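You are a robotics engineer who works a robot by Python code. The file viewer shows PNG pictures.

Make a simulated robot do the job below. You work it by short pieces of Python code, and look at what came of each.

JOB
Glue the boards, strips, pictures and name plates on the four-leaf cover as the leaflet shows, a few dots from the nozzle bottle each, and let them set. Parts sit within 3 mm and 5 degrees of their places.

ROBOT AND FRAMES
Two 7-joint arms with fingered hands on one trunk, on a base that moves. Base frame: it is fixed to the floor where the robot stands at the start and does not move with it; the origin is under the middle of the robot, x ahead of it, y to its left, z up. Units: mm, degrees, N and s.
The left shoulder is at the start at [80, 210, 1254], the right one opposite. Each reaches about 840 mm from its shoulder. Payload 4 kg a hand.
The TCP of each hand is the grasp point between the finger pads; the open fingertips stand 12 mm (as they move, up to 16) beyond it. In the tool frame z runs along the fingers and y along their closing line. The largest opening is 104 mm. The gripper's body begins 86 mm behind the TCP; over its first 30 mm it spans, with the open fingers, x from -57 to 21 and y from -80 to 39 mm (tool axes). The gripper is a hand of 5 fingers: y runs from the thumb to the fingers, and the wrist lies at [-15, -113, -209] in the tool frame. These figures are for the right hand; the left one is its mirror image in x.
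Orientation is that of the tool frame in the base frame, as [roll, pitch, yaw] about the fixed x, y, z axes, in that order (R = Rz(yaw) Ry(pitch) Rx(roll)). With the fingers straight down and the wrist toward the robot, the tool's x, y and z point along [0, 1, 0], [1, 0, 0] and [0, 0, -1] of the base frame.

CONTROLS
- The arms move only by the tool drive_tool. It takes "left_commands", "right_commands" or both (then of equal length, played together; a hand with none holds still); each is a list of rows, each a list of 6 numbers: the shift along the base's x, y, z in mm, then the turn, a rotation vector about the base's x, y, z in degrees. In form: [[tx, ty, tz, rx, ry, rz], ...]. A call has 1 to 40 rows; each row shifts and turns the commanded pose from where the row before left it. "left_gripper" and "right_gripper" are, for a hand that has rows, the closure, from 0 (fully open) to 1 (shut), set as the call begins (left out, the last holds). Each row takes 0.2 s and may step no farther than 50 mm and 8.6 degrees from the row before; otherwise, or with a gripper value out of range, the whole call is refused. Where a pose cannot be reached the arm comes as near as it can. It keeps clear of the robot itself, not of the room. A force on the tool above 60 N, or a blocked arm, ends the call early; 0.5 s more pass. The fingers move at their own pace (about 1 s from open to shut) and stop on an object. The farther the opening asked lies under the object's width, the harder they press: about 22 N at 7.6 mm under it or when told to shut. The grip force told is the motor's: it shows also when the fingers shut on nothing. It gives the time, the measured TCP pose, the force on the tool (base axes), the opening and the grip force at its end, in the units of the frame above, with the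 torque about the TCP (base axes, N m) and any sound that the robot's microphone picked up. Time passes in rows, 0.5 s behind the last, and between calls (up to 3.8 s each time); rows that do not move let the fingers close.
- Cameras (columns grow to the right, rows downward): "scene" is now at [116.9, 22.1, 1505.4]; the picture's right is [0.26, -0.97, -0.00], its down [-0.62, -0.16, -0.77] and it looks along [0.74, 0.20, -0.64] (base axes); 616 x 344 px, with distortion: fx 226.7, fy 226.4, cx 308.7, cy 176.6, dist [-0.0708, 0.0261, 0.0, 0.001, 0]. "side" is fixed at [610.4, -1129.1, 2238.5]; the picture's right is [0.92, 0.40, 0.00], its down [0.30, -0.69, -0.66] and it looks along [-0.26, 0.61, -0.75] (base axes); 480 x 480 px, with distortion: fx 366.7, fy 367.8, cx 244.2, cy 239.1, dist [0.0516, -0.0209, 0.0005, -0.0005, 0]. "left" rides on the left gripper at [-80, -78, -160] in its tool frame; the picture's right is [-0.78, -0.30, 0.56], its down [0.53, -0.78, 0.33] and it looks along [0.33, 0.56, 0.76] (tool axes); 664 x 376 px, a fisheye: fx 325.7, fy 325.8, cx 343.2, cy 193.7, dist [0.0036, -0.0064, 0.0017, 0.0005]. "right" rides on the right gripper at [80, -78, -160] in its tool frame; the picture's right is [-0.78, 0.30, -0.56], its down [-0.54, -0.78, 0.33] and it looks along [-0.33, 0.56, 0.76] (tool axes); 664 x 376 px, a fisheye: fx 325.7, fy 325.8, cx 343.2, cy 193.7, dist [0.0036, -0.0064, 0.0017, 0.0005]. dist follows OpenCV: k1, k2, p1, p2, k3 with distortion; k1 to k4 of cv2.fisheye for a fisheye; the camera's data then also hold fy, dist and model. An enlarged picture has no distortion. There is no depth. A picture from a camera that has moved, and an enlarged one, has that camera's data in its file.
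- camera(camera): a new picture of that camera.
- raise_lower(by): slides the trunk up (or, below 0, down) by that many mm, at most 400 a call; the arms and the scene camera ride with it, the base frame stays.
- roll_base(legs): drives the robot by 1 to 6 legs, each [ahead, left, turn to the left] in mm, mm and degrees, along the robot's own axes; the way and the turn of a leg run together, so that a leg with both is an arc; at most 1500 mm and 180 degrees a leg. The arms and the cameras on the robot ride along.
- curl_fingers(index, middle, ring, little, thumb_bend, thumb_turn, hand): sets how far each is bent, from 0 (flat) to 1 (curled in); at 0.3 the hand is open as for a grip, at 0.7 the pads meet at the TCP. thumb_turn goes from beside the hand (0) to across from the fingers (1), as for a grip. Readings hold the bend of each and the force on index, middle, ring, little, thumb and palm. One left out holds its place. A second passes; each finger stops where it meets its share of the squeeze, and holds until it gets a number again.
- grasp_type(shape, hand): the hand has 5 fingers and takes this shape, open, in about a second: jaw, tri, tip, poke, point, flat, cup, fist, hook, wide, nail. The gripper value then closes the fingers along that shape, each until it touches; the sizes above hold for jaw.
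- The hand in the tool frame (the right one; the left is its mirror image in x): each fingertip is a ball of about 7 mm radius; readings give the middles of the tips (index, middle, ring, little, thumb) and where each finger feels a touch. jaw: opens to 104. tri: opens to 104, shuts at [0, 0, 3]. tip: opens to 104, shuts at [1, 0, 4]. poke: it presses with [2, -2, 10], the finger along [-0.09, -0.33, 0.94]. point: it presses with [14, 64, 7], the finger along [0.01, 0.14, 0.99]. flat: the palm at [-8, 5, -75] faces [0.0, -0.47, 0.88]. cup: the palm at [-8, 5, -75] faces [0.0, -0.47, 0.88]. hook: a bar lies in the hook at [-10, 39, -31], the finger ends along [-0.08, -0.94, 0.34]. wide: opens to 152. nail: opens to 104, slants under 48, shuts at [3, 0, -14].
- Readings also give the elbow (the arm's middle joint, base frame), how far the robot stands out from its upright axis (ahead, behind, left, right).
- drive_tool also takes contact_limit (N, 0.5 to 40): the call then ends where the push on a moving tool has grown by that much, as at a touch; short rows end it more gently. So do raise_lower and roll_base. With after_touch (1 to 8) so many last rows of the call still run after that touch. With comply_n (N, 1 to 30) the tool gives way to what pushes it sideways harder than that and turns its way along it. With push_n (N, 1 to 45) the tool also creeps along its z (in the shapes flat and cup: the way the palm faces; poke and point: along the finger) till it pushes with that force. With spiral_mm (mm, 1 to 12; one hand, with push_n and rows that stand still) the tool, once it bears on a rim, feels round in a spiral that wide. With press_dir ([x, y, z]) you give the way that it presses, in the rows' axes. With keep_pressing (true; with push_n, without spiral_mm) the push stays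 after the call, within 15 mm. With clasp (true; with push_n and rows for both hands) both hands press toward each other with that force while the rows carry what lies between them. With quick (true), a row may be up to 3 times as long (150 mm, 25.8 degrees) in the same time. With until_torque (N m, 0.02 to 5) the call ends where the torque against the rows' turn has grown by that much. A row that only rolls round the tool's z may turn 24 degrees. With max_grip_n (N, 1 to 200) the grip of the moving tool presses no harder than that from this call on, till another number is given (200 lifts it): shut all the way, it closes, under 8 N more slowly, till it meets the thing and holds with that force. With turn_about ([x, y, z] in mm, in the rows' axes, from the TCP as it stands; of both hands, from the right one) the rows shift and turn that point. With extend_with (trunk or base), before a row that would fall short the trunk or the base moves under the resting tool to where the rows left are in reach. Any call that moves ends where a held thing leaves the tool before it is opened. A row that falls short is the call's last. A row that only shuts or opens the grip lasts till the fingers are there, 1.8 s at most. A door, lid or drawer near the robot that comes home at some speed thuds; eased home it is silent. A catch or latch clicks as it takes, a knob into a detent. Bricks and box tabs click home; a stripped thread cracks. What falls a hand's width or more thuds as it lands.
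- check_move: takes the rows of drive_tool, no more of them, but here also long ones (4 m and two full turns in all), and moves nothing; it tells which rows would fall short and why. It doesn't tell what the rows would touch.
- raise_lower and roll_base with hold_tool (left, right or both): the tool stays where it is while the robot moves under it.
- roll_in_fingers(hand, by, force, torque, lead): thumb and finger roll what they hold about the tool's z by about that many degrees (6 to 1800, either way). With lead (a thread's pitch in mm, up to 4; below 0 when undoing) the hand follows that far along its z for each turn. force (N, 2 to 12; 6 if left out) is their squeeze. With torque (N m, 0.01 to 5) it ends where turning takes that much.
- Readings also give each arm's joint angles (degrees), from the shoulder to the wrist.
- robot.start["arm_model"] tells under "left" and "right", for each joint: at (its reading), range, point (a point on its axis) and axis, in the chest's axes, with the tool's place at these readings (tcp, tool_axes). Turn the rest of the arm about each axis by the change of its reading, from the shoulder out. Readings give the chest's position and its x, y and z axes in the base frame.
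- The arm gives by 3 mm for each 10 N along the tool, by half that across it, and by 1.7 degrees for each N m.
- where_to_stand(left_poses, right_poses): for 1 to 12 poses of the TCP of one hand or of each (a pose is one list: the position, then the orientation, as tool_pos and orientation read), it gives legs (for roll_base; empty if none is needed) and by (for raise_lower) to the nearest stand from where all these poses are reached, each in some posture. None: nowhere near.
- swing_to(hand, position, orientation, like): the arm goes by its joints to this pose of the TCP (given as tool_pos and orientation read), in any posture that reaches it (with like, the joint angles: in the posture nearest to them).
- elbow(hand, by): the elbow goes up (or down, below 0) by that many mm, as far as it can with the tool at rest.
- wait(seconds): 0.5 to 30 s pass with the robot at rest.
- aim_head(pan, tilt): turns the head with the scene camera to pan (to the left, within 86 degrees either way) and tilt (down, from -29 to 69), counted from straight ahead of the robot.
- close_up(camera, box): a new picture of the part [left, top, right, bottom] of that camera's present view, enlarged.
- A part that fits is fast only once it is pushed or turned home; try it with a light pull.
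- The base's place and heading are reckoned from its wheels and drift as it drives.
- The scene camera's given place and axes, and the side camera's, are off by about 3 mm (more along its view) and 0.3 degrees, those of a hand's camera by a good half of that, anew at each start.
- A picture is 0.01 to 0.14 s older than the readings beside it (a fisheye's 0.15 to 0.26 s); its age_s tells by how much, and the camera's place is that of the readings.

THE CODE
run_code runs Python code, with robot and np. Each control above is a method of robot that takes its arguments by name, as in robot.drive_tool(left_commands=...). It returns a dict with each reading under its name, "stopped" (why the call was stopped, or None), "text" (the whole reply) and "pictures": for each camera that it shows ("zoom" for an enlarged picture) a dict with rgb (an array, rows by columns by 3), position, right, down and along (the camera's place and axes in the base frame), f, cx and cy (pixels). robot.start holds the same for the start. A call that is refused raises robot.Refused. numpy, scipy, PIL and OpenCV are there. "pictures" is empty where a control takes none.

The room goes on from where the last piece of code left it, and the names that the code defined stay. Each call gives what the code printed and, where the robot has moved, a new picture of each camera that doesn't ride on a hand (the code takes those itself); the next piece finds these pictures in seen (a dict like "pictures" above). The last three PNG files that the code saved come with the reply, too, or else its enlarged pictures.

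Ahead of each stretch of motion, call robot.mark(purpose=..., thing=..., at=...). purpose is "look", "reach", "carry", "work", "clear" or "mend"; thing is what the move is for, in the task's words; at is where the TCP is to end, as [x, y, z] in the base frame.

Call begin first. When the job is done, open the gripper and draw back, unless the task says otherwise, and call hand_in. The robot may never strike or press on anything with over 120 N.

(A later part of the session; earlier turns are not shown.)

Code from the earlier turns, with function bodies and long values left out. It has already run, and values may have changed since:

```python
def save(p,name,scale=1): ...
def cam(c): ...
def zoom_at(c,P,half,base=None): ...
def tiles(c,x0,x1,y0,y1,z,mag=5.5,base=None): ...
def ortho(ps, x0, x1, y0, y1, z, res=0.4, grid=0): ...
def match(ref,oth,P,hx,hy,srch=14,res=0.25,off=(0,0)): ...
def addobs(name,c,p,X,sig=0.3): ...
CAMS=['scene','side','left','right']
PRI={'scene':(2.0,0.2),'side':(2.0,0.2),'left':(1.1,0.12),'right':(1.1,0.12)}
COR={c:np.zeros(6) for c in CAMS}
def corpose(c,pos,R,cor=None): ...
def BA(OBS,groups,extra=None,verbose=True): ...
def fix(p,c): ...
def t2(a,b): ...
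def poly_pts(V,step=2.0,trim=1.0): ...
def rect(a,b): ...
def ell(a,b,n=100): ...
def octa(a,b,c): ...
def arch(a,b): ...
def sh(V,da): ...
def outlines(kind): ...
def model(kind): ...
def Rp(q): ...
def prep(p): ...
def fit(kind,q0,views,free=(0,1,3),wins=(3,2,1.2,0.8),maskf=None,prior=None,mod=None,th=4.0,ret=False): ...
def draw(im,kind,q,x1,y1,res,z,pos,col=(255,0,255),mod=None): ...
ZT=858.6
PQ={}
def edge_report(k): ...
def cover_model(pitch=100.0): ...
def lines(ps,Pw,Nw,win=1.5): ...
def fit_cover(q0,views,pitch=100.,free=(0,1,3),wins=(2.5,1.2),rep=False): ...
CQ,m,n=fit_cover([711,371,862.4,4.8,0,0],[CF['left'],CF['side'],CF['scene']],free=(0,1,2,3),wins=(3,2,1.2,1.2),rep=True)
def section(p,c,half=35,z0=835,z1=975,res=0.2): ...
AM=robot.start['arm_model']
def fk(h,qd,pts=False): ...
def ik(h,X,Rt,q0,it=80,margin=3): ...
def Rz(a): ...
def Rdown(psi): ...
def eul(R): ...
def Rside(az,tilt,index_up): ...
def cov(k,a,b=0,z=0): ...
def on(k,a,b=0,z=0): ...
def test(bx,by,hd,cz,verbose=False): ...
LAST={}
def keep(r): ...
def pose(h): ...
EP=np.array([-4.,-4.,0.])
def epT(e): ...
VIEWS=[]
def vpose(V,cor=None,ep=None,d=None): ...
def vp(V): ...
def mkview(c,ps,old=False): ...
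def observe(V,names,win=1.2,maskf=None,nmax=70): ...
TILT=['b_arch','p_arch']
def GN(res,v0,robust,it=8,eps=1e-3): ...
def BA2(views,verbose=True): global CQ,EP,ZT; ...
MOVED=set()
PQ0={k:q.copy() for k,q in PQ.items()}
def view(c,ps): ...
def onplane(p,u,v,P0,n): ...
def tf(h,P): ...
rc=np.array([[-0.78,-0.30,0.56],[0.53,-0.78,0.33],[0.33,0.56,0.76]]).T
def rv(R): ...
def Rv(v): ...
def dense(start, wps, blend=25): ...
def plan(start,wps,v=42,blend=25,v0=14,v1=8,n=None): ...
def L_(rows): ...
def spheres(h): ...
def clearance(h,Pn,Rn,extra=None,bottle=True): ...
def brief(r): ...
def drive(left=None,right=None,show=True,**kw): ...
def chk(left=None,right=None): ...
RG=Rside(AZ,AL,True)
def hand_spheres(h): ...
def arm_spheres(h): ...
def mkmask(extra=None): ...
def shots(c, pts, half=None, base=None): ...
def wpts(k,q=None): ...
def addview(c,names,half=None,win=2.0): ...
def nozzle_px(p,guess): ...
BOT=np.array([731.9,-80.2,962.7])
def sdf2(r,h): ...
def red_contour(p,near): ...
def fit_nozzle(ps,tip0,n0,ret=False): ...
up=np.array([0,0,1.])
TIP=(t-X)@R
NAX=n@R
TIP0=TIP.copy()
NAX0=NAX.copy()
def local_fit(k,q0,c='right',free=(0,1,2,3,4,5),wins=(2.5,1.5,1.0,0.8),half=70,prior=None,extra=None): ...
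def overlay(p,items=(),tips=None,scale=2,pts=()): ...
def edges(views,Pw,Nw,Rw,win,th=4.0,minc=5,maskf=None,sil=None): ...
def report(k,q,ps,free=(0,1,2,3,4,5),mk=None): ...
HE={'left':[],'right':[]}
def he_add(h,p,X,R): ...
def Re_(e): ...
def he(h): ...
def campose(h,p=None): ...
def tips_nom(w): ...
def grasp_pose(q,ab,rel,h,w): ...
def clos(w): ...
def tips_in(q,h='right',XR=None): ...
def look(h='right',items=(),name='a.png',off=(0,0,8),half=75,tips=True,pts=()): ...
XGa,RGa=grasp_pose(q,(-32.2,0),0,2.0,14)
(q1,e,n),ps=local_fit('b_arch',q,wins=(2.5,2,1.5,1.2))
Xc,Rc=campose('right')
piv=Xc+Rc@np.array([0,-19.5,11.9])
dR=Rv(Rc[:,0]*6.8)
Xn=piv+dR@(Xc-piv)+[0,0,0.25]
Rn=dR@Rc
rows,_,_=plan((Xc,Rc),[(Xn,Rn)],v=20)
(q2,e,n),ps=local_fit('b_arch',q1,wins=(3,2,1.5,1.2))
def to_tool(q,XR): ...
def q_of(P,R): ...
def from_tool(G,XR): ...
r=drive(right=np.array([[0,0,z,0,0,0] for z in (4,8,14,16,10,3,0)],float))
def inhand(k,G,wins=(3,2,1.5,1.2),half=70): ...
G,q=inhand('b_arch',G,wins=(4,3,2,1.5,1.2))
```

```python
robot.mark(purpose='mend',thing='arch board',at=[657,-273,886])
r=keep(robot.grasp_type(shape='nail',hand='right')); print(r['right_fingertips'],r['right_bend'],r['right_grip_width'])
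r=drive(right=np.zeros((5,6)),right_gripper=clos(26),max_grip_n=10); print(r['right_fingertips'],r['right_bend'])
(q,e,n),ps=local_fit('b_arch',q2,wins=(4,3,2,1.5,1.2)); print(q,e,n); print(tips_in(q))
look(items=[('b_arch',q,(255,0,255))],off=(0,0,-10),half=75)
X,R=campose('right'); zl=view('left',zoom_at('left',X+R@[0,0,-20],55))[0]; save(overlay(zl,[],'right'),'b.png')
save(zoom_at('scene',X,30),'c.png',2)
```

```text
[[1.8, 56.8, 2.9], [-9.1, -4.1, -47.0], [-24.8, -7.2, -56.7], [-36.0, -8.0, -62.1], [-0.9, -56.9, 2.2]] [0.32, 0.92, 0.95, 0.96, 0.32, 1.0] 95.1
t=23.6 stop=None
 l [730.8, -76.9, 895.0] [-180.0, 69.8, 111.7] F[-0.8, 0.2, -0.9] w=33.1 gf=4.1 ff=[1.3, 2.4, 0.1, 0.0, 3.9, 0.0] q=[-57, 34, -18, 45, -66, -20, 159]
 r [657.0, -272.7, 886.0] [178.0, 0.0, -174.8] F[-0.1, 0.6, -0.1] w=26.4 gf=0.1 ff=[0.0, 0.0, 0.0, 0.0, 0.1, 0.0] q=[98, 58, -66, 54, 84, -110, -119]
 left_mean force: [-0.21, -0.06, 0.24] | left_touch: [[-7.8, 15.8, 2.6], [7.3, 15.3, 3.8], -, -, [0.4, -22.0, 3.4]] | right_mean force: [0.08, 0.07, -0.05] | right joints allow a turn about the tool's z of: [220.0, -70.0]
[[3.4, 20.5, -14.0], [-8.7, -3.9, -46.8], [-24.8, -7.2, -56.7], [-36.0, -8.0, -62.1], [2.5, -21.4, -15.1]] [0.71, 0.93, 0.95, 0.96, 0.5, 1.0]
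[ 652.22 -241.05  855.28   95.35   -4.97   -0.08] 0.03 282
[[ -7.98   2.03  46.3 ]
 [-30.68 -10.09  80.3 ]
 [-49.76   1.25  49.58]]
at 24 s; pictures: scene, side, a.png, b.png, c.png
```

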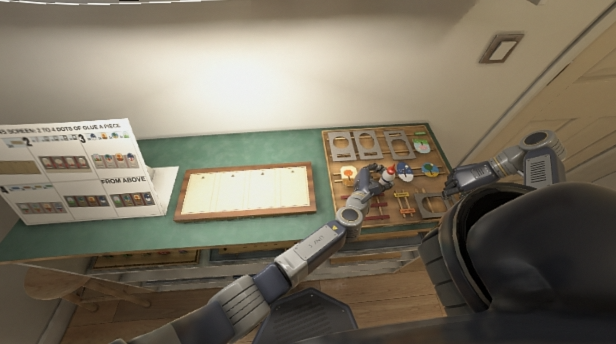

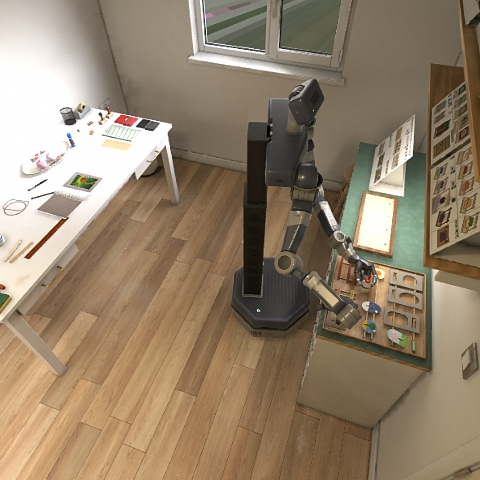

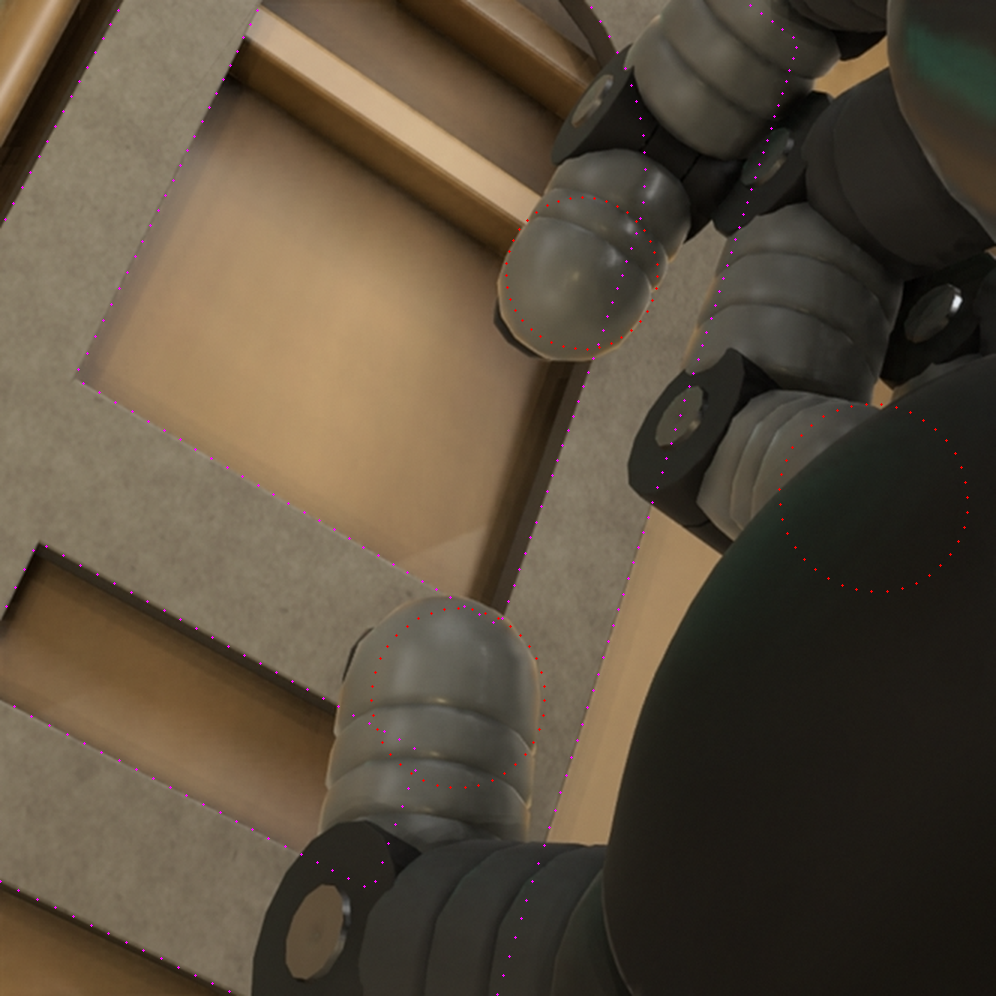

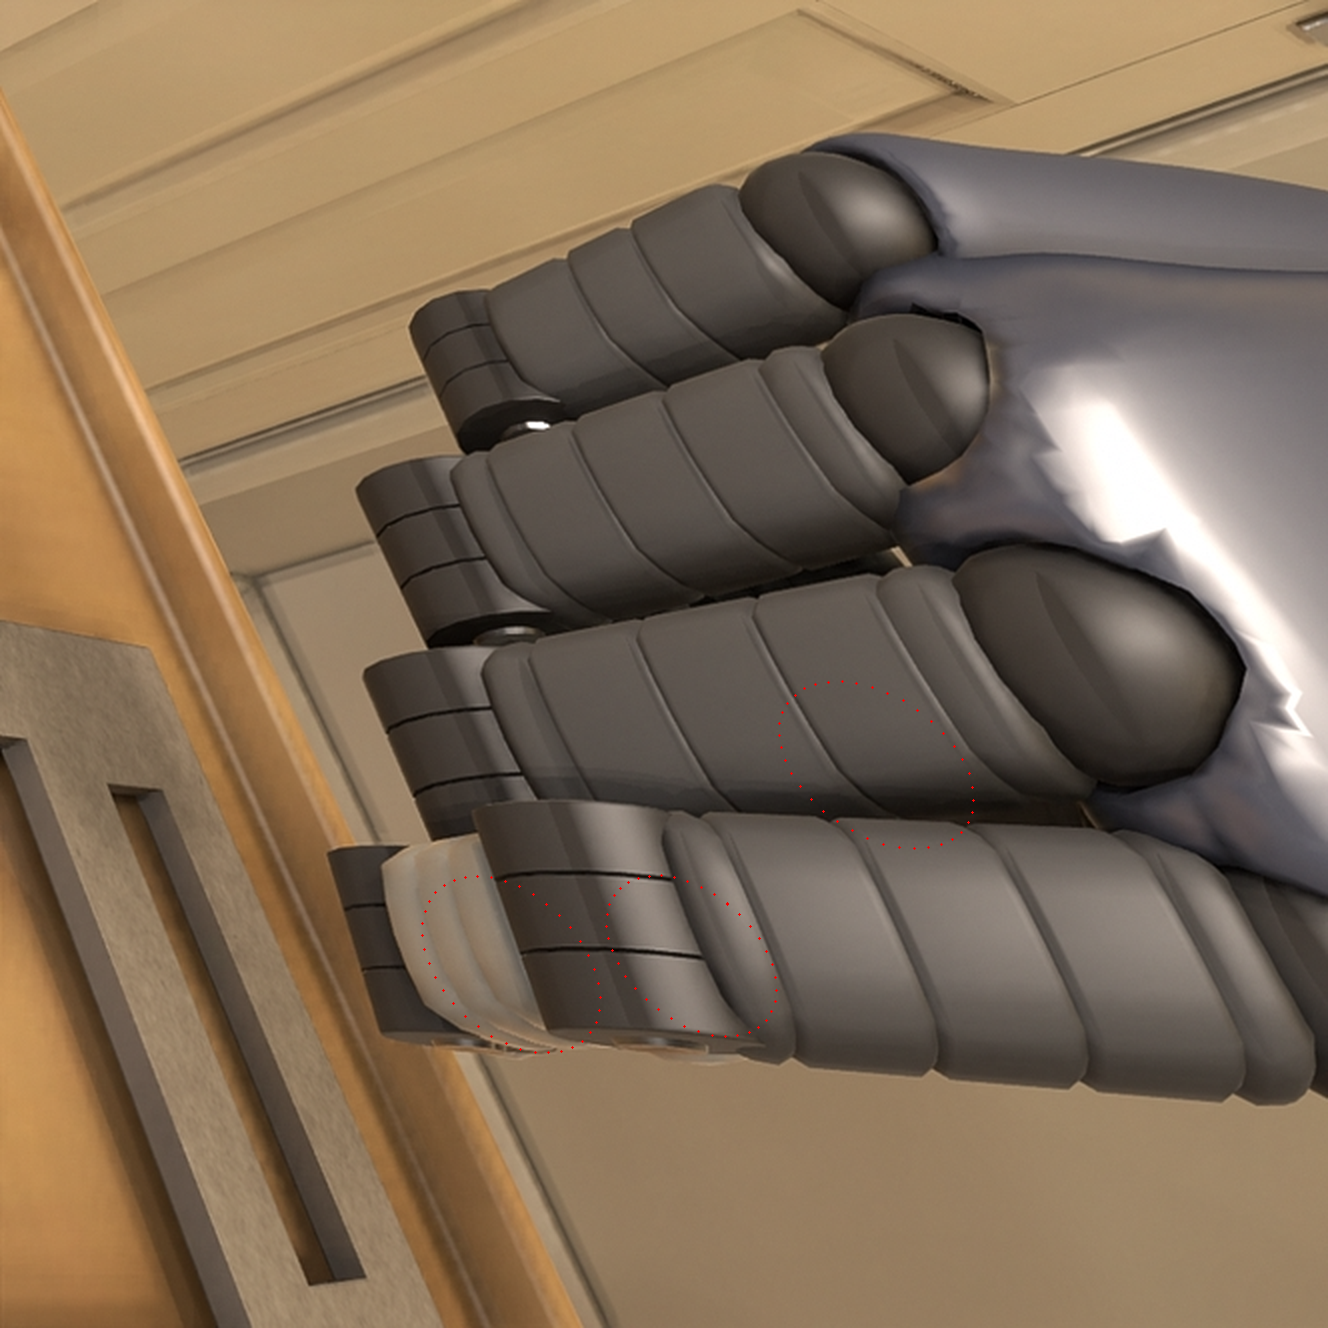

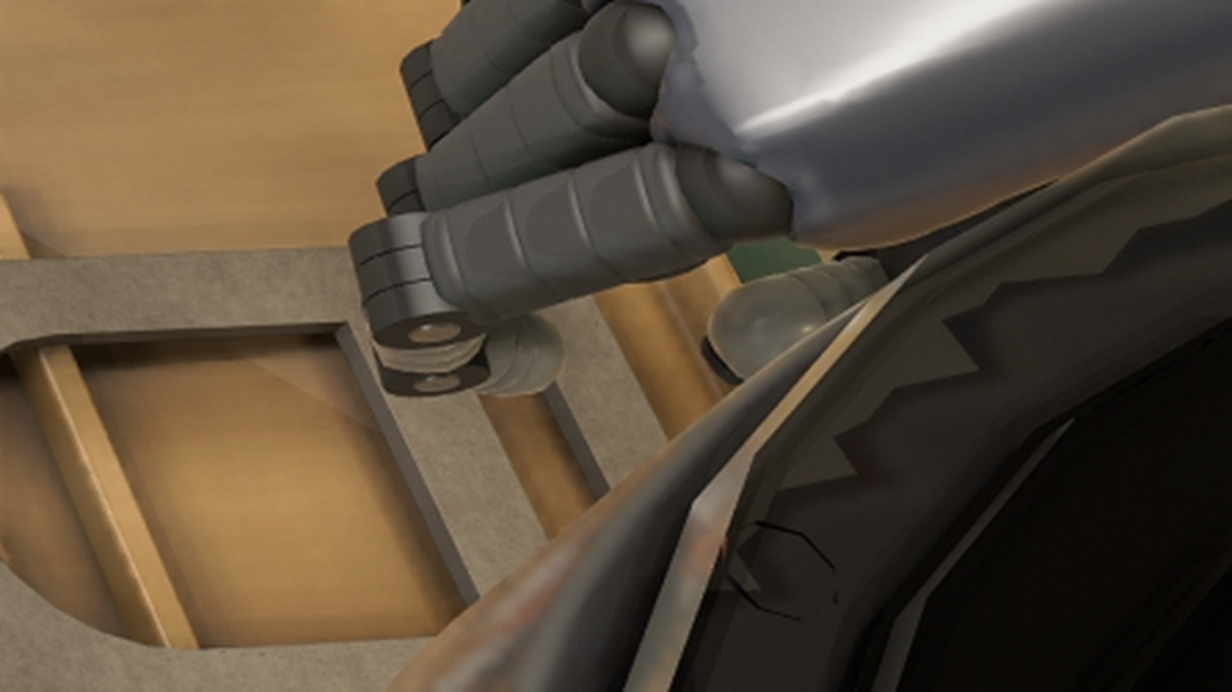

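```python
PQ['b_arch']=q.copy()
X,R=campose('right'); z=view('right',zoom_at('right',X+R@[0,0,-10],75))[0]
for n,uv,xt in [('thumb IP',(315,930),12),('idx DIP',(595,103),11.5)]: print(n,(onplane(z,uv[0]/1.5,uv[1]/1.5,X+R@[xt,0,0],R[:,0])-X)@R)
def swivel_scan(h,X,R,seeds=60):
    Rb=np.array(LAST['chest axes']).T; c=np.array(LAST['chest position']); lim=np.array(AM[h]['range']); rng=np.random.default_rng(0); out=[]
    for i in range(seeds):
        qq,e=ik(h,Rb.T@(X-c),Rb.T@R,lim[:,0]+(lim[:,1]-lim[:,0])*rng.random(7),it=60,margin=1)
        if e<1: out.append((np.minimum(qq-lim[:,0],lim[:,1]-qq).min(),qq))
    return sorted(out,key=lambda a:-a[0])
Xs=on('b_arch',2,-35)+[0,0,3]
for m,qq in swivel_scan('right',Xs,Rdown(185))[:8]: print(round(m),qq.round())
for sgn,ps_ in (('ccw',[140,185]),('cw',[5,-85,-175])):
    rows,_,_=plan(pose('right'),[(Xs+[0,0,30],Rdown(p)) for p in ps_]); print(sgn,len(rows),chk(right=rows).split('\nright finger')[0])
```

```text
thumb IP [ 12.   -44.87 -24.29]
idx DIP [ 11.5   31.09 -22.36]
32 [  17.   79.  115.   59. -126.  -83.  127.]
32 [ 17.  79. 115.  59.  54.  83. -53.]
29 [ 17.  81. 118.  59.  51.  82. -52.]
28 [  15.   76.  108.   59. -119.  -87.  125.]
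27 [ 15.  74. 106.  59.  63.  88. -55.]
26 [ 14.  73. 105.  59.  65.  89. -56.]
26 [ 14.  73. 103.  59.  67.  89. -56.]
24 [  14.   71.  101.   59. -111.  -91.  123.]
ccw 14 right hand would fall short: row 13 (row 13: joint 7 at its end (1 is at the shoulder); short by 1.0 mm and 4.0 degrees; another posture of the arm reaches the last pose; with extend_with the robot looks for a place from which the rows are in reach)
cw 38 right hand would fall short: row 32, 33, 34, 35, 36, 37 (row 32: the arm would meet the other arm; short by 0.0 mm and 5.0 degrees; another posture of the arm reaches the last pose; with extend_with the robot looks for a place from which the rows are in reach)
at 24 s; pictures: scene, side, 323_zoom.png
```

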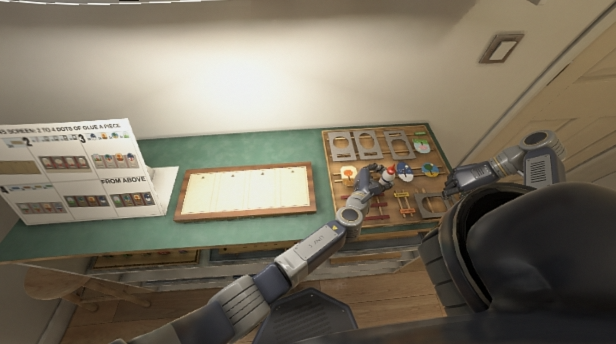

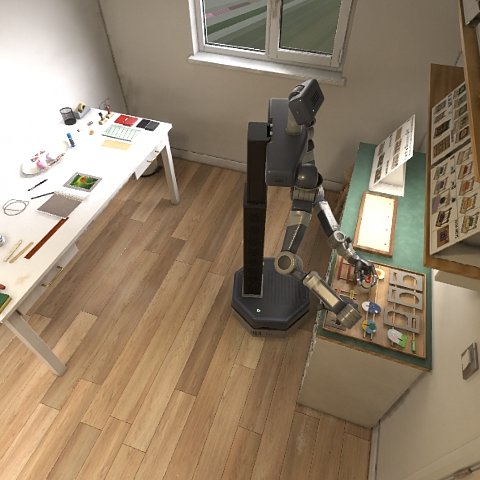

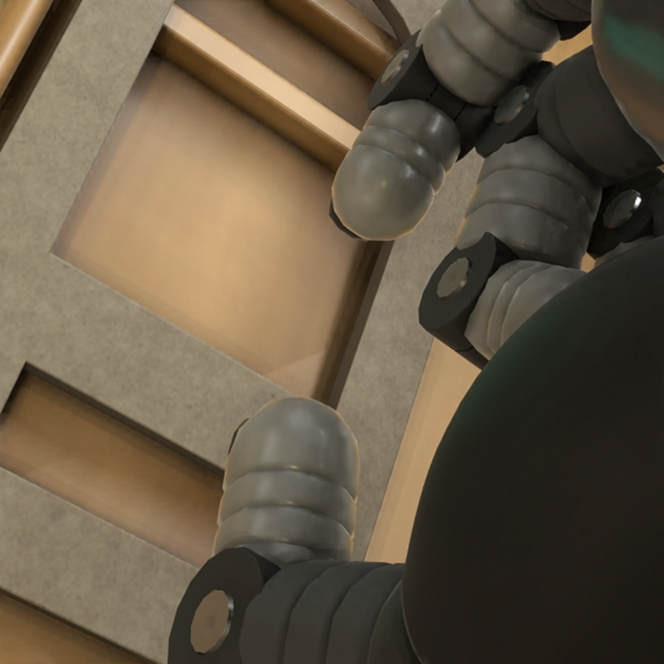

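```python
def he_shift(cor,P=np.array([0,0,6.])):
    t,Rc=he('right'); pc_=(P-t)@Rc; return t+Rc@cor[:3]+Rc@Rv(cor[3:])@pc_-P
print(he_shift(COR['right']))
HT=he_shift(COR['right'])+[0,0,-1.2]
import inspect
def BA2(views,verbose=True):
    global EP,CQ,ZT
    names=sorted({k for V in views for k in V['obs'] if k!='cover'})
    v0=np.r_[np.ravel([COR[c] for c in CAMS]),EP,CQ[:4],ZT,np.ravel([PQ0[k] for k in names]),np.ravel([V['d'] for V in views])]
    o1=32;o2=o1+6*len(names)
    def un(v):
        cor={c:v[6*i:6*i+6] for i,c in enumerate(CAMS)}; Q={k:v[o1+6*i:o1+6*i+6] for i,k in enumerate(names)}; Q['cover']=np.r_[v[27:31],0,0]
        return cor,v[24:27],Q,v[31],v[o2:].reshape(-1,6)
    def res(v,split=False):
        cor,ep,Q,zt,D=un(v); r=[(he_shift(cor['right'])-HT)/HS];e=[]; RQ={k:Rp(q) for k,q in Q.items()}
        for c in CAMS: r+=[cor[c][:3]/(PRI[c][0]*np.array([1,1,1.6])),cor[c][3:]/PRI[c][1]]
        for k in names:
            if k=='p_round': r.append([(Q[k][3]-4)/0.1])
            if k not in TILT: r.append(Q[k][4:]/0.02); r.append([(Q[k][2]-zt+(8 if k=='n_winter' else 0))/(0.5 if k=='n_winter' else 0.03)])
        for V,d in zip(views,D):
            r.append(d/(np.array([.6,.6,.6,.1,.1,.1]) if V['c']!='side' else 1e-3)); pos,R=vpose(V,cor,ep,d)
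            for k,(L,n,sg) in V['obs'].items(): e.append((((L@RQ[k].T+Q[k][:3]-pos)@R)*n).sum(1)/sg)
        r=np.concatenate(r);e=np.concatenate(e)
        return np.r_[np.zeros(len(r),bool),np.ones(len(e),bool)] if split else np.r_[r,e]
    rob=res(v0,True); x,r,sd=GN(res,v0,rob); cor,EP,Q,ZT,D=un(x)
    COR.update({c:cor[c].copy() for c in CAMS}); CQ=Q.pop('cover')
    for k,q in Q.items():
        PQ0[k]=q.copy()
        if k not in MOVED: PQ[k]=q.copy()
    for V,d in zip(views,D): V['d']=d.copy()
    if verbose:
        print('prior cost %.1f'%(r[~rob]**2).sum(),'med %.2f'%np.median(abs(r[rob])),'EP',EP,'ZT %.2f'%ZT,'+-%.2f'%sd[31],'CQ',CQ,sd[27:31])
        for i,c in enumerate(CAMS): print(' ',c,COR[c],sd[6*i:6*i+6])
        if verbose>1:
            for V in views: print('  view',V['c'],V['old'],V['d'])
HS=np.array([2,0.35,0.25]); BA2(VIEWS,2); print(he_shift(COR['right']))
(q,e,n),ps=local_fit('b_arch',PQ['b_arch'],wins=(3,2,1.5,1.2)); print(q,e,n); PQ['b_arch']=q.copy()
XGa,RGa=grasp_pose(q,(4,-35),90,0,14)
for extra in (0,4,8,-4,-8):
    Rt=Rv(RGa[:,1]*extra)@RGa
    rows,_,_=plan(pose('right'),[((pose('right')[0]+XGa)/2+[0,0,25],Rdown(140)),(XGa+[0,0,25],Rt),(XGa,Rt)]); print(extra,len(rows),chk(right=rows).split('\nright finger')[0])
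print([ (round(m),qq.round()) for m,qq in swivel_scan('right',XGa,RGa,120) if qq[6]<-140 and qq[5]<0][:6])
look(items=[('b_arch',q,(255,0,255))],off=(0,0,-10),half=75)
```

```text
[1.16 0.14 1.65]
prior cost 40.8 med 0.28 EP [-5.25 -3.91 -0.08] ZT 857.80 +-0.38 CQ [704.21 366.94 861.08   4.65   0.     0.  ] [0.61 0.41 0.39 0.05]
  scene [ 1.78 -4.66  1.12 -0.21  0.19 -0.2 ] [0.64 0.61 0.55 0.06 0.06 0.07]
  side [-0.18  0.79  1.22 -0.02  0.07  0.08] [1.32 0.97 0.97 0.03 0.05 0.06]
  left [ 0.59  0.73  1.54 -0.05 -0.03  0.19] [0.47 0.55 0.53 0.06 0.06 0.06]
  right [-1.12 -0.71  0.19 -0.07 -0.01 -0.1 ] [0.4  0.37 0.29 0.06 0.06 0.06]
  view scene True [ 0.74 -0.02  0.06 -0.06  0.03 -0.02]
  view side True [-0. -0. -0. -0. -0. -0.]
  view left True [-0.35 -0.08  0.61 -0.03 -0.03  0.06]
  view right True [-0.39  0.13 -0.28 -0.1   0.06 -0.01]
  view scene False [-0.4   0.07  0.09 -0.   -0.01 -0.01]
  view right False [-0.44  0.24  0.03 -0.01  0.08 -0.02]
  view left False [-0.24 -0.22  0.41 -0.    0.02 -0.07]
  view left False [ 0.93 -0.87 -0.68  0.13  0.01 -0.1 ]
  view right False [ 0.08  0.8  -0.42  0.05  0.06  0.06]
  view scene False [ 0.08 -0.01  0.25 -0.01  0.01  0.03]
[1.04 0.13 0.55]
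[ 652.33 -241.1   856.39   95.39   -5.     -0.01] 0.03 280
0 15 right hand would fall short: row 12, 13, 14, 15 (row 12: joint 7 at its end (1 is at the shoulder); short by 5.0 mm and 7.0 degrees; another posture of the arm reaches the last pose; with extend_with the robot looks for a place from which the rows are in reach)
4 15 right hand would fall short: row 12, 13, 14 (row 12: joint 7 at its end (1 is at the shoulder); short by 3.0 mm and 4.0 degrees; another posture of the arm reaches the last pose; with extend_with the robot looks for a place from which the rows are in reach)
8 15 right hand would fall short: row 13, 14 (row 13: joint 7 at its end (1 is at the shoulder); short by 2.0 mm and 3.0 degrees; another posture of the arm reaches the last pose; with extend_with the robot looks for a place from which the rows are in reach)
-4 15 right hand would fall short: row 11, 12, 13, 14, 15 (row 11: joint 6, 7 at its end (1 is at the shoulder); short by 2.0 mm and 4.0 degrees; another posture of the arm reaches the last pose; with extend_with the robot looks for a place from which the rows are in reach)
-8 15 right hand would fall short: row 11, 12, 13, 14, 15 (row 11: joint 6, 7 at its end (1 is at the shoulder); short by 4.0 mm and 7.0 degrees; another posture of the arm reaches the last pose; with extend_with the robot looks for a place from which the rows are in reach)
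[]
at 24 s; pictures: scene, side, a.png
```

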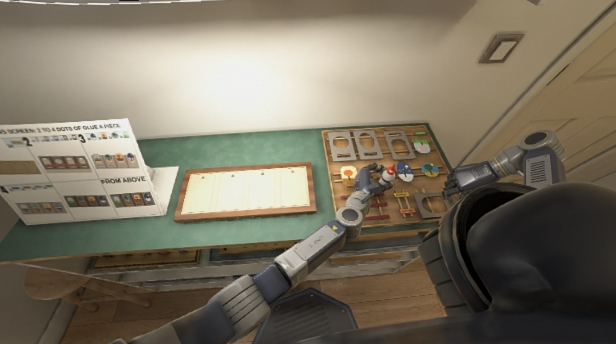

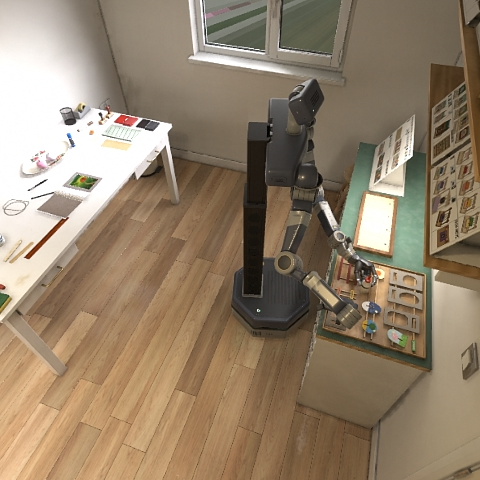

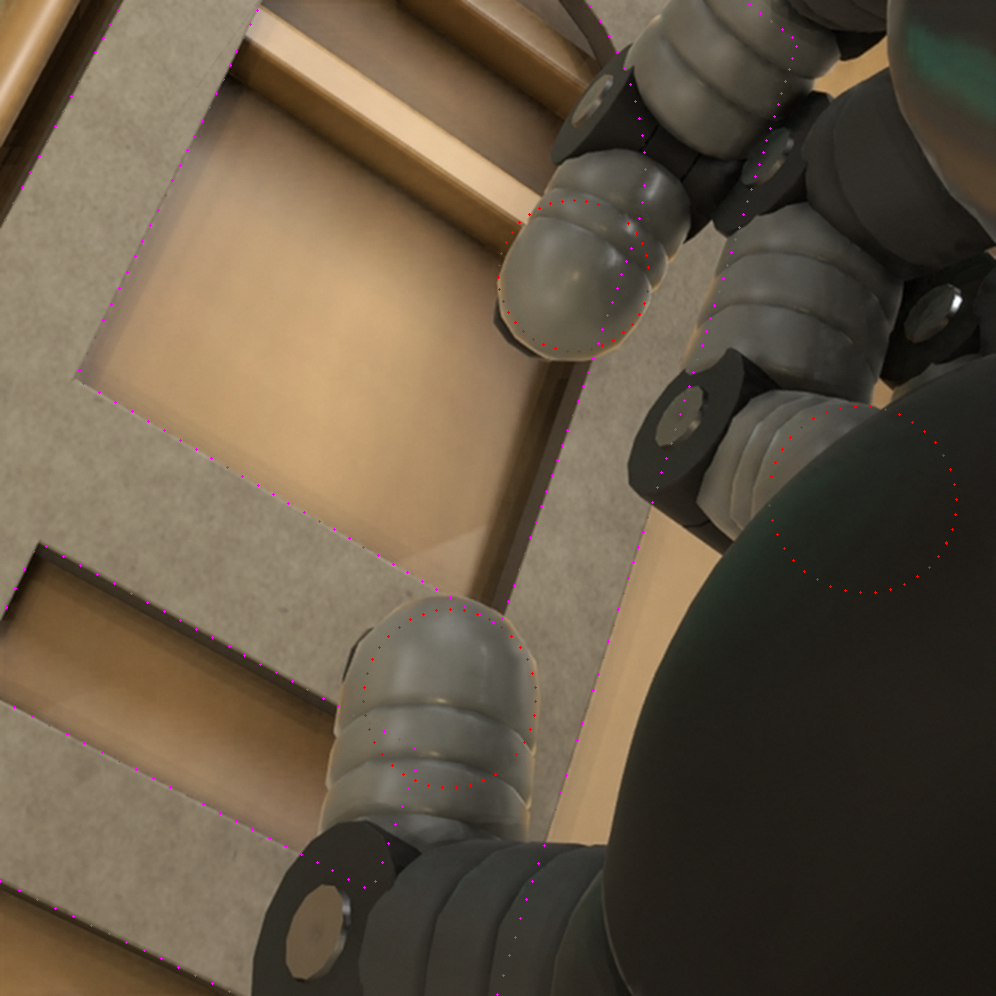

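```python
def unit(v): v=np.array(v,float); return v/np.linalg.norm(v)
def Rdot(beta=36,daz=185):
    n=unit(NAX0); c=np.array([-84,-85,-169.])-TIP0; p=unit(c-(c@n)*n); A=np.array([n,p,np.cross(n,p)]).T
    d=Rz(daz)@[1,0,0]; b=np.radians(beta); nw=-np.cos(b)*up+np.sin(b)*d; pw=np.sin(b)*up+np.cos(b)*d
    return np.array([nw,pw,np.cross(nw,pw)]).T@A.T
RDOT=Rdot(); A7=unit([0,0.6053,0.796])
for phi in range(-200,201,40):
    R=RDOT@Rv(A7*phi); print(phi,'nozzle',R@NAX0,'to grasp %.0f'%np.linalg.norm(rv(R@RG.T)),'cam',R@[-84,-85,-169])
print(RDOT@A7)
BSPH=np.array([np.r_[TIP0-unit(NAX0)*s,r_] for s,r_ in((0,1.5),(15,3.5),(36,13),(62,19),(80,19),(100,21))])
Rb=np.array(LAST['chest axes']).T; cc=np.array(LAST['chest position'])
for k,a,b in [(0,58,31),(0,-63,0),(3,58,-31),(3,-63,0),(2,58,31)]:
    X=cov(k,a,b,2)-RDOT@TIP0; qq,e=ik('left',Rb.T@(X-cc),Rb.T@RDOT,[0,20,0,70,0,20,-60]); print(k,a,b,qq.round(),round(e,1),clearance('left',[X],[RDOT],bottle=False))
```

```text
-200 nozzle [0.08 0.4  0.91] to grasp 40 cam [-145.57   55.53  136.26]
-160 nozzle [ 0.07 -0.26  0.96] to grasp 27 cam [-143.15   -5.17  149.41]
-120 nozzle [-0.09 -0.79  0.6 ] to grasp 55 cam [-155.24  -60.12  123.  ]
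-80 nozzle [-0.32 -0.95  0.  ] to grasp 91 cam [-176.17  -83.61   69.4 ]
-40 nozzle [-0.51 -0.66 -0.55] to grasp 130 cam [-196.15  -64.65   13.69]
0 nozzle [-0.59 -0.05 -0.81] to grasp 169 cam [-205.84  -12.11  -18.07]
40 nozzle [-0.5   0.58 -0.64] to grasp 152 cam [-200.69   49.42  -11.01]
80 nozzle [-0.29  0.95 -0.13] to grasp 113 cam [-183.13   91.16   31.56]
120 nozzle [-0.07  0.87  0.48] to grasp 75 cam [-161.36   93.57   89.72]
160 nozzle [0.08 0.4  0.91] to grasp 40 cam [-145.57   55.53  136.26]
200 nozzle [ 0.07 -0.26  0.96] to grasp 27 cam [-143.15   -5.17  149.41]
[ 0.94 -0.04 -0.35]
0 58 31 [  51.   55. -104.   79.  -20.  -16.  -17.] 0.1 {'bench': (39, 0, 18), 'cover': (17, 0, 18)}
0 -63 0 [  64.  -14.  -50.  103. -136.   44.   20.] 0.0 {'cover': (20, 0, 3)}
3 58 -31 [ -88.   56.   92.   62.  -45.   -4. -114.] 0.0 {'bench': (39, 0, 18), 'cover': (17, 0, 18), 'tray': (32, 0, 3)}
3 -63 0 [  59.  -22. -100.   89.  -60.  -30.  -59.] 0.1 {'cover': (20, 0, 3)}
2 58 31 [-13.  16. -22.  80. -20. -29. -71.] 0.1 {'bench': (39, 0, 18), 'cover': (17, 0, 18)}
at 24 s; pictures: none, as the robot has not moved
```

```python
ps=view('scene',tiles('scene',940,1060,-330,150,842,mag=4.5)); pl=vp(VIEWS[5])
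save(np.vstack([ortho(ps,900,1080,-340,250,841.5,0.45,20),ortho(pl,900,1080,-340,250,841.5,0.45,20),ortho(vp(VIEWS[1]),900,1080,-340,250,841.5,0.45,20)]),'a.png')
X,R=campose('left'); save(zoom_at('scene',X+R@[-84,-85,-169],30),'b.png',1.5)
zz=view('scene',zoom_at('scene',X+R@[-84,-85,-169],30))[0]
save(overlay(zz,pts=[X+R@(np.array([-80,-78,-160])+rc@[sx*14,sy*14,dz]) for sx in(-1,1) for sy in(-1,1) for dz in (2,-22)]),'b.png')
```

```text
at 24 s; pictures: a.png, b.png
```

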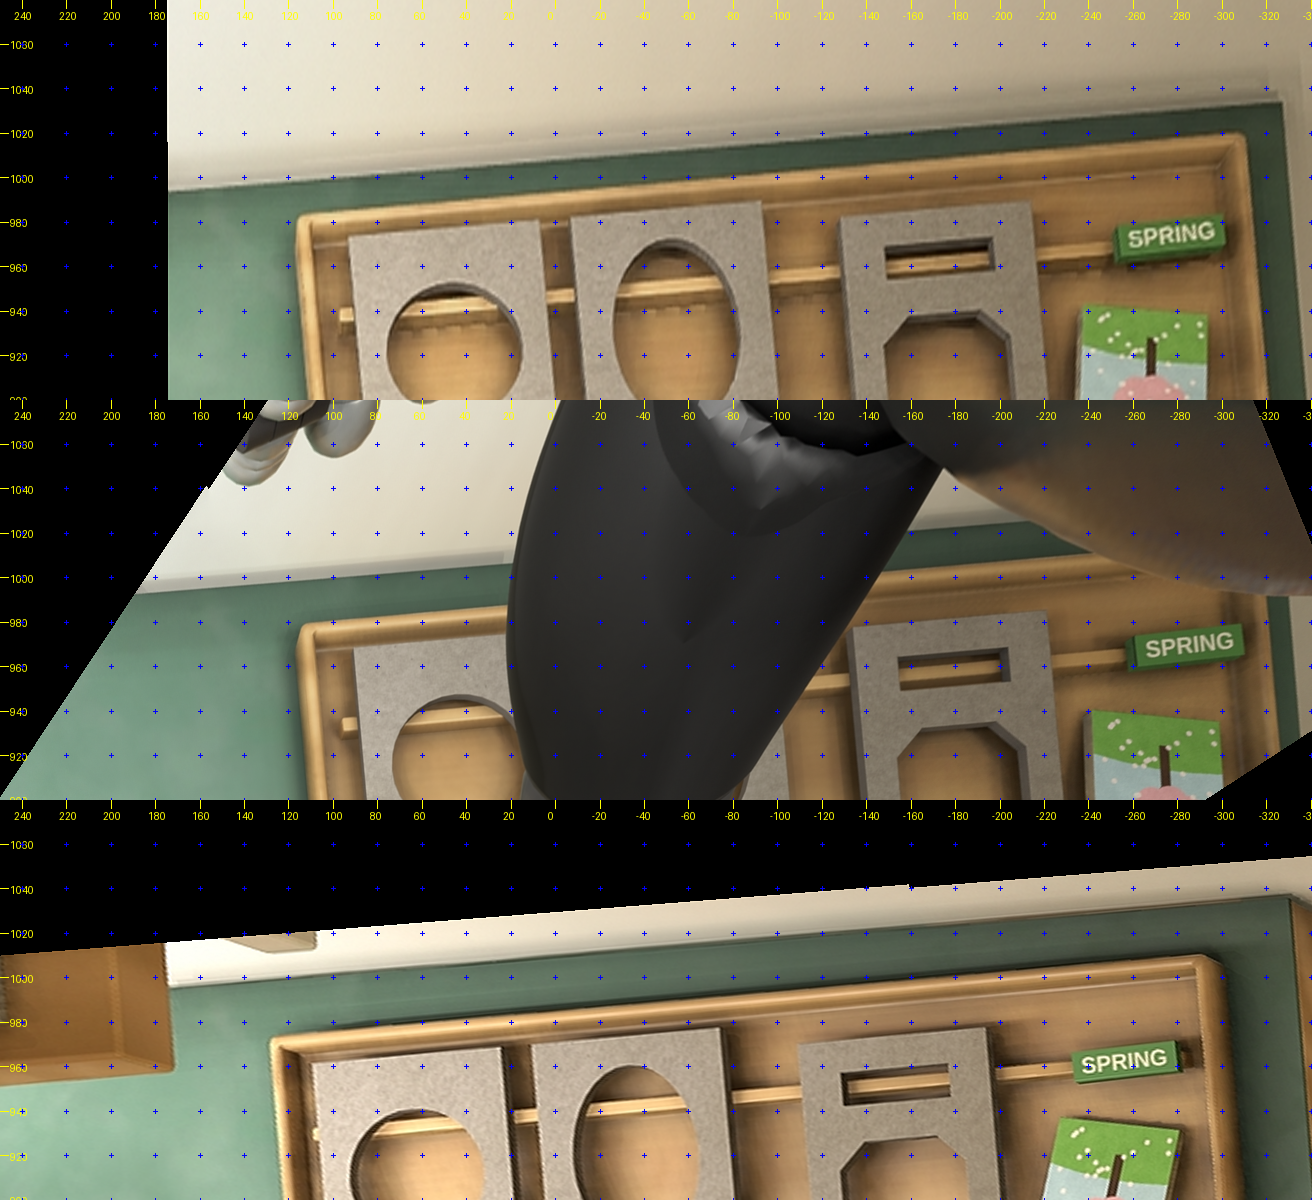

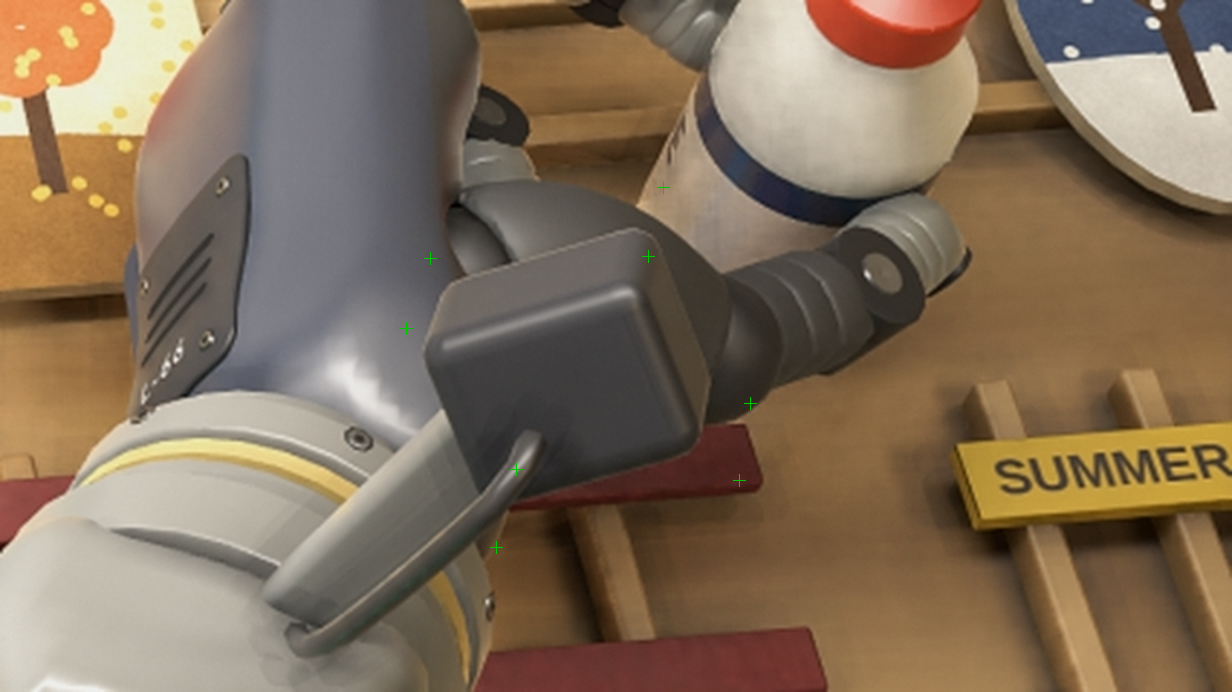

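```python
def clearance(h,Pn,Rn,extra=None,bottle=False):
    S=spheres(h); S[-1]=[-83*(1 if h=='left' else -1),-83,-167,18]
    if extra is not None: S=np.vstack([S,extra])
    out={}
    for i,(X,R) in enumerate(zip(Pn,Rn)):
        W=S[:,:3]@R.T+X; r=S[:,3]; B=(W-[704,366,0])@Rz(4.75)
        def box(lo,hi): return np.linalg.norm(np.maximum(np.maximum(np.array(lo)-B,B-np.array(hi)),0),axis=1)-r
        d={'bench':box([-168,-725,0],[273,730,842]),'cover':box([-94,-217,800],[94,217,866]),'tray':box([-150,-685,800],[250,-255,859]),'wall':box([273,-2000,0],[400,2000,3000]),'shelf':box([62,-800,1345],[300,700,1700])}
        t=np.clip(((B[:,0]+66)*152+(B[:,2]-843)*263)/(152**2+263**2),0,1); dd=np.hypot(B[:,0]+66-152*t,B[:,2]-843-263*t); d['leaflet']=np.hypot(dd,np.maximum(245-B[:,1],0))-r
        if bottle: d['bottle']=np.hypot(np.maximum(np.hypot(W[:,0]-BOT[0],W[:,1]-BOT[1])-np.where(W[:,2]>935,8,19),0),np.maximum(W[:,2]-965,0))-r
        for k,v_ in d.items():
            j=v_.argmin()
            if k not in out or v_[j]<out[k][0]: out[k]=(round(float(v_[j])),i,int(j))
    return {k:v for k,v in out.items() if v[0]<30}
def Rphi(phi): return RDOT@Rv(A7*phi)
XGo,RGo=grasp_pose(PQ['b_oct'],(8,0),90,-1.0,82); print(XGo,eul(RGo))
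robot.mark(purpose='reach',thing='board with the eight-sided window (right hand), while the left hand carries the nozzle bottle to the cover',at=[float(a) for a in XGo+[0,0,22]])
r=keep(robot.grasp_type(shape='tri',hand='right'))
XL,RL=pose('left'); XW=cov(2,-10,60,100)
lr,lP,lR=plan((XL,RL),[(XL+[0,0,55],RL),([700,130,985],Rphi(-155)),(XW,Rphi(-97))],blend=30,v0=6)
XR_,RR_=pose('right')
rr,rP,rR=plan((XR_,RR_),[(XR_+[15,0,50],Rdown(88)),([760,-240,960],Rdown(5)),(XGo+[-8,0,70],RGo),(XGo+[0,0,22],RGo)],blend=35)
rr=np.vstack([rr,np.zeros((1,6))])
print(len(lr),len(rr),clearance('left',lP,lR,BSPH),clearance('right',rP,rR)); c=chk(lr,rr); print(c.split('\nleft finger')[0])
if c.startswith('every'):
    r=drive(lr,rr,right_gripper=clos(89),max_grip_n=4); print(r['right_fingertips'],r['left_fingertips'])
    save(np.vstack([cam('left')['rgb'],cam('right')['rgb']]),'a.png',1.6)
```

```text
[ 892.42 -169.51  860.08] [178.99   0.     5.09]
16 28 {'bench': (0, 0, 24), 'tray': (-17, 0, 24)} {'bench': (29, 27, 2), 'tray': (12, 27, 2), 'wall': (29, 27, 18)}
every row is in reach
t=30.6 stop=None
 l [693.9, 376.3, 961.6] [148.0, -2.1, 86.5] F[0.2, 0.7, -1.6] w=33.1 gf=4.5 ff=[1.3, 2.0, 0.0, 0.1, 3.7, 0.1] q=[-15, -1, -2, 112, 7, -42, -9]
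 r [892.1, -169.9, 882.2] [179.3, 0.2, 5.2] F[0.2, -0.3, 0.1] w=89.6 gf=0.0 ff=[0.0, 0.0, 0.0, 0.1, 0.0, 0.1] q=[42, 48, -35, 54, -13, -96, 87]
 left_touch: [[-7.6, 16.1, 2.8], [8.3, 15.2, 4.5], -, -, [0.6, -20.9, 3.9]] | left joints allow a turn about the tool's z of: [280.0, -250.0] | right joints allow a turn about the tool's z of: [40.0, -160.0]
[[8.9, 51.5, 3.5], [-7.7, 51.6, 3.7], [-24.8, -7.2, -56.7], [-36.0, -8.0, -62.1], [-0.3, -53.0, 2.2]] [[-8.4, 21.9, 4.0], [8.5, 21.0, 3.3], [24.8, -6.4, -61.9], [35.5, -7.2, -67.8], [0.3, -27.3, 3.3]]
at 31 s; pictures: scene, side, a.png
```

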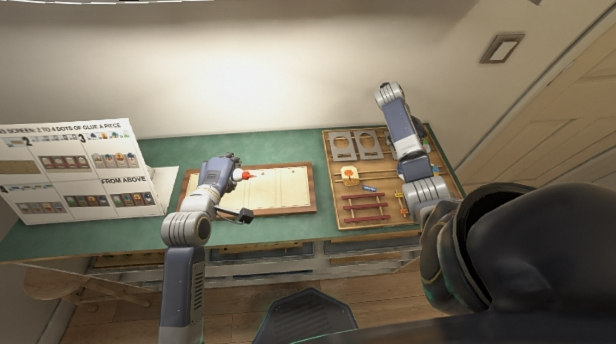

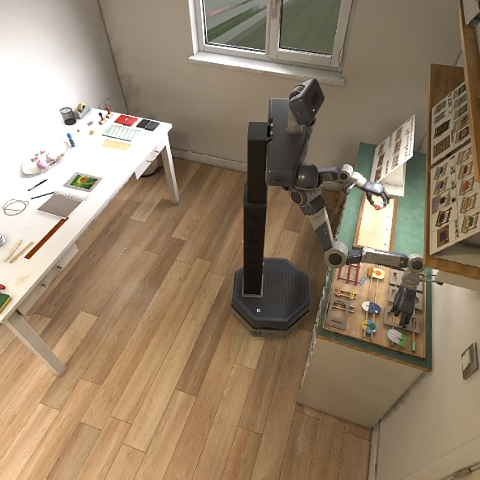

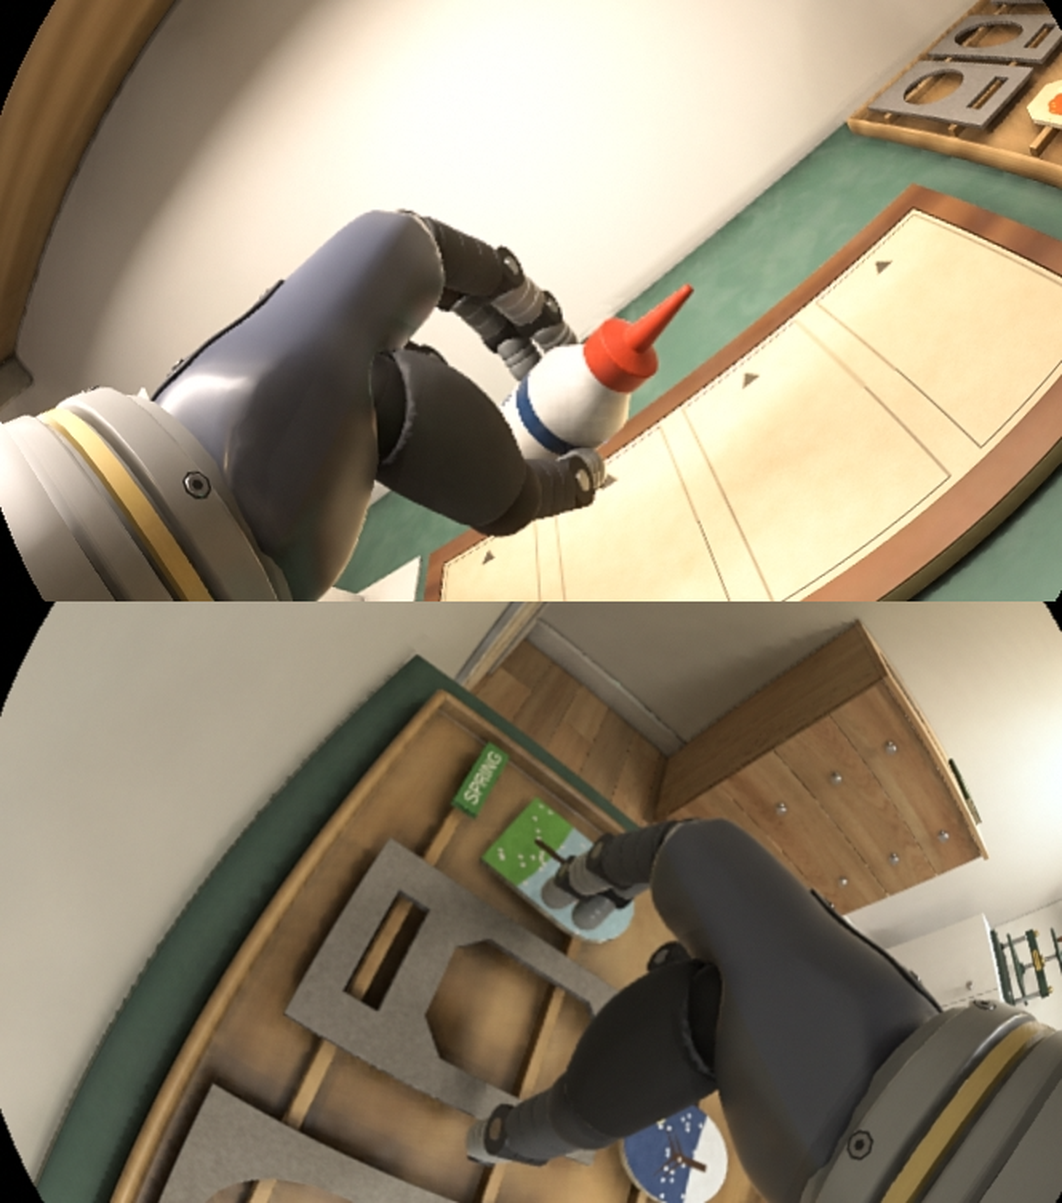

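```python
def bottle_spheres():
    X,R=pose('left'); S=np.array([np.r_[TIP-unit(NAX)*s,r_] for s,r_ in((0,4),(10,5),(20,7),(36,16),(50,20),(62,22),(80,22),(100,23))]); S[:,:3]=S[:,:3]@R.T+X; return S
def addview(c,names,half=None,win=2.0):
    mk=mkmask(bottle_spheres()); ps=shots(c,np.vstack([wpts(k) for k in names])[::3],half); V=mkview(c,ps); V['mk']=mk; observe(V,names,win=win,maskf=mk); VIEWS.append(V); return V
for h in HE: he_add(h,cam(h),*pose(h))
addview('left',['cover'],80); addview('right',['b_oct','b_oval','n_spring','p_arch','p_oval'],70)
BA2(VIEWS,False)
for V in VIEWS[-2:]: observe(V,list(V['obs']),win=1.3,maskf=V['mk'])
BA2(VIEWS,1); print([V['d'] for V in VIEWS[-2:]],he_shift(COR['right']))
(q,e,n),ps=local_fit('b_oct',PQ['b_oct'],wins=(2.5,2,1.5,1.2)); print(q,e,n,PQ['b_oct']); print(tips_in(q))
(qp,e,n),ps=local_fit('p_arch',PQ['p_arch'],wins=(2.5,2,1.5,1.2),free=(0,1,3)); print(qp,e,n,PQ['p_arch'])
W=(wpts('p_arch',qp)-q[:3])@Rp(q)
for a in (-20,-10,0,10,20,30): m=abs(W[:,0]-a)<2; i=np.argmin(W[m,1]); print(a,W[m][i])
def nozzle():
    X,R=campose('left'); z=view('left',zoom_at('left',X+R@(TIP-15*NAX),60))[0]; t,n,e=fit_nozzle([z],X+R@TIP,R@NAX); return (t-X)@R,n@R,e,z
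t,n,e,z=nozzle(); print('nozzle',t,n,e,TIP0,NAX0)
look(items=[('b_oct',q,(255,0,255)),('p_arch',qp,(255,0,255))],off=(0,25,20),half=90)
```

```text
prior cost 54.3 med 0.28 EP [-4.95 -4.18 -0.06] ZT 857.78 +-0.34 CQ [704.37 366.34 861.06   4.68   0.     0.  ] [0.5  0.32 0.35 0.05]
  scene [ 2.55 -4.87  1.28 -0.22  0.17 -0.21] [0.59 0.57 0.51 0.06 0.06 0.06]
  side [-0.01  1.4   1.32 -0.01  0.06  0.07] [1.3  0.94 0.91 0.03 0.05 0.06]
  left [ 0.94  0.6   1.98 -0.07 -0.01  0.16] [0.41 0.44 0.47 0.05 0.05 0.05]
  right [-0.62 -0.16  0.35 -0.06 -0.02 -0.13] [0.32 0.31 0.26 0.05 0.05 0.06]
[array([ 0.77,  0.21, -0.42, -0.09,  0.02,  0.02]), array([-0.8 ,  0.63, -0.22,  0.11,  0.07,  0.03])] [ 0.33 -0.07  0.6 ]
[ 901.66 -169.78  858.42  185.1     0.06   -0.26] 0.04 293 [ 900.66 -168.91  857.76  185.11   -0.     -0.01]
[[ -0.72  52.38  21.14]
 [ 15.88  52.49  21.01]
 [  8.54 -52.12  20.64]]
[ 895.56 -256.65  855.8   173.31   -7.94    2.23] 0.06 77 [ 894.61 -255.29  855.8   173.32   -7.94    2.23]
-20 [-18.71  65.24  -7.26]
-10 [-9.02 63.21 -5.88]
0 [ 0.68 61.18 -4.5 ]
10 [10.37 59.15 -3.12]
20 [21.13 56.94 -1.58]
30 [29.69 56.91 -0.34]
nozzle [-65.55  -3.8  -23.07] [-0.94 -0.   -0.35] 1.1 [-64.95  -3.86 -21.79] [-0.94  0.02 -0.35]
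at 31 s; pictures: a.png
```

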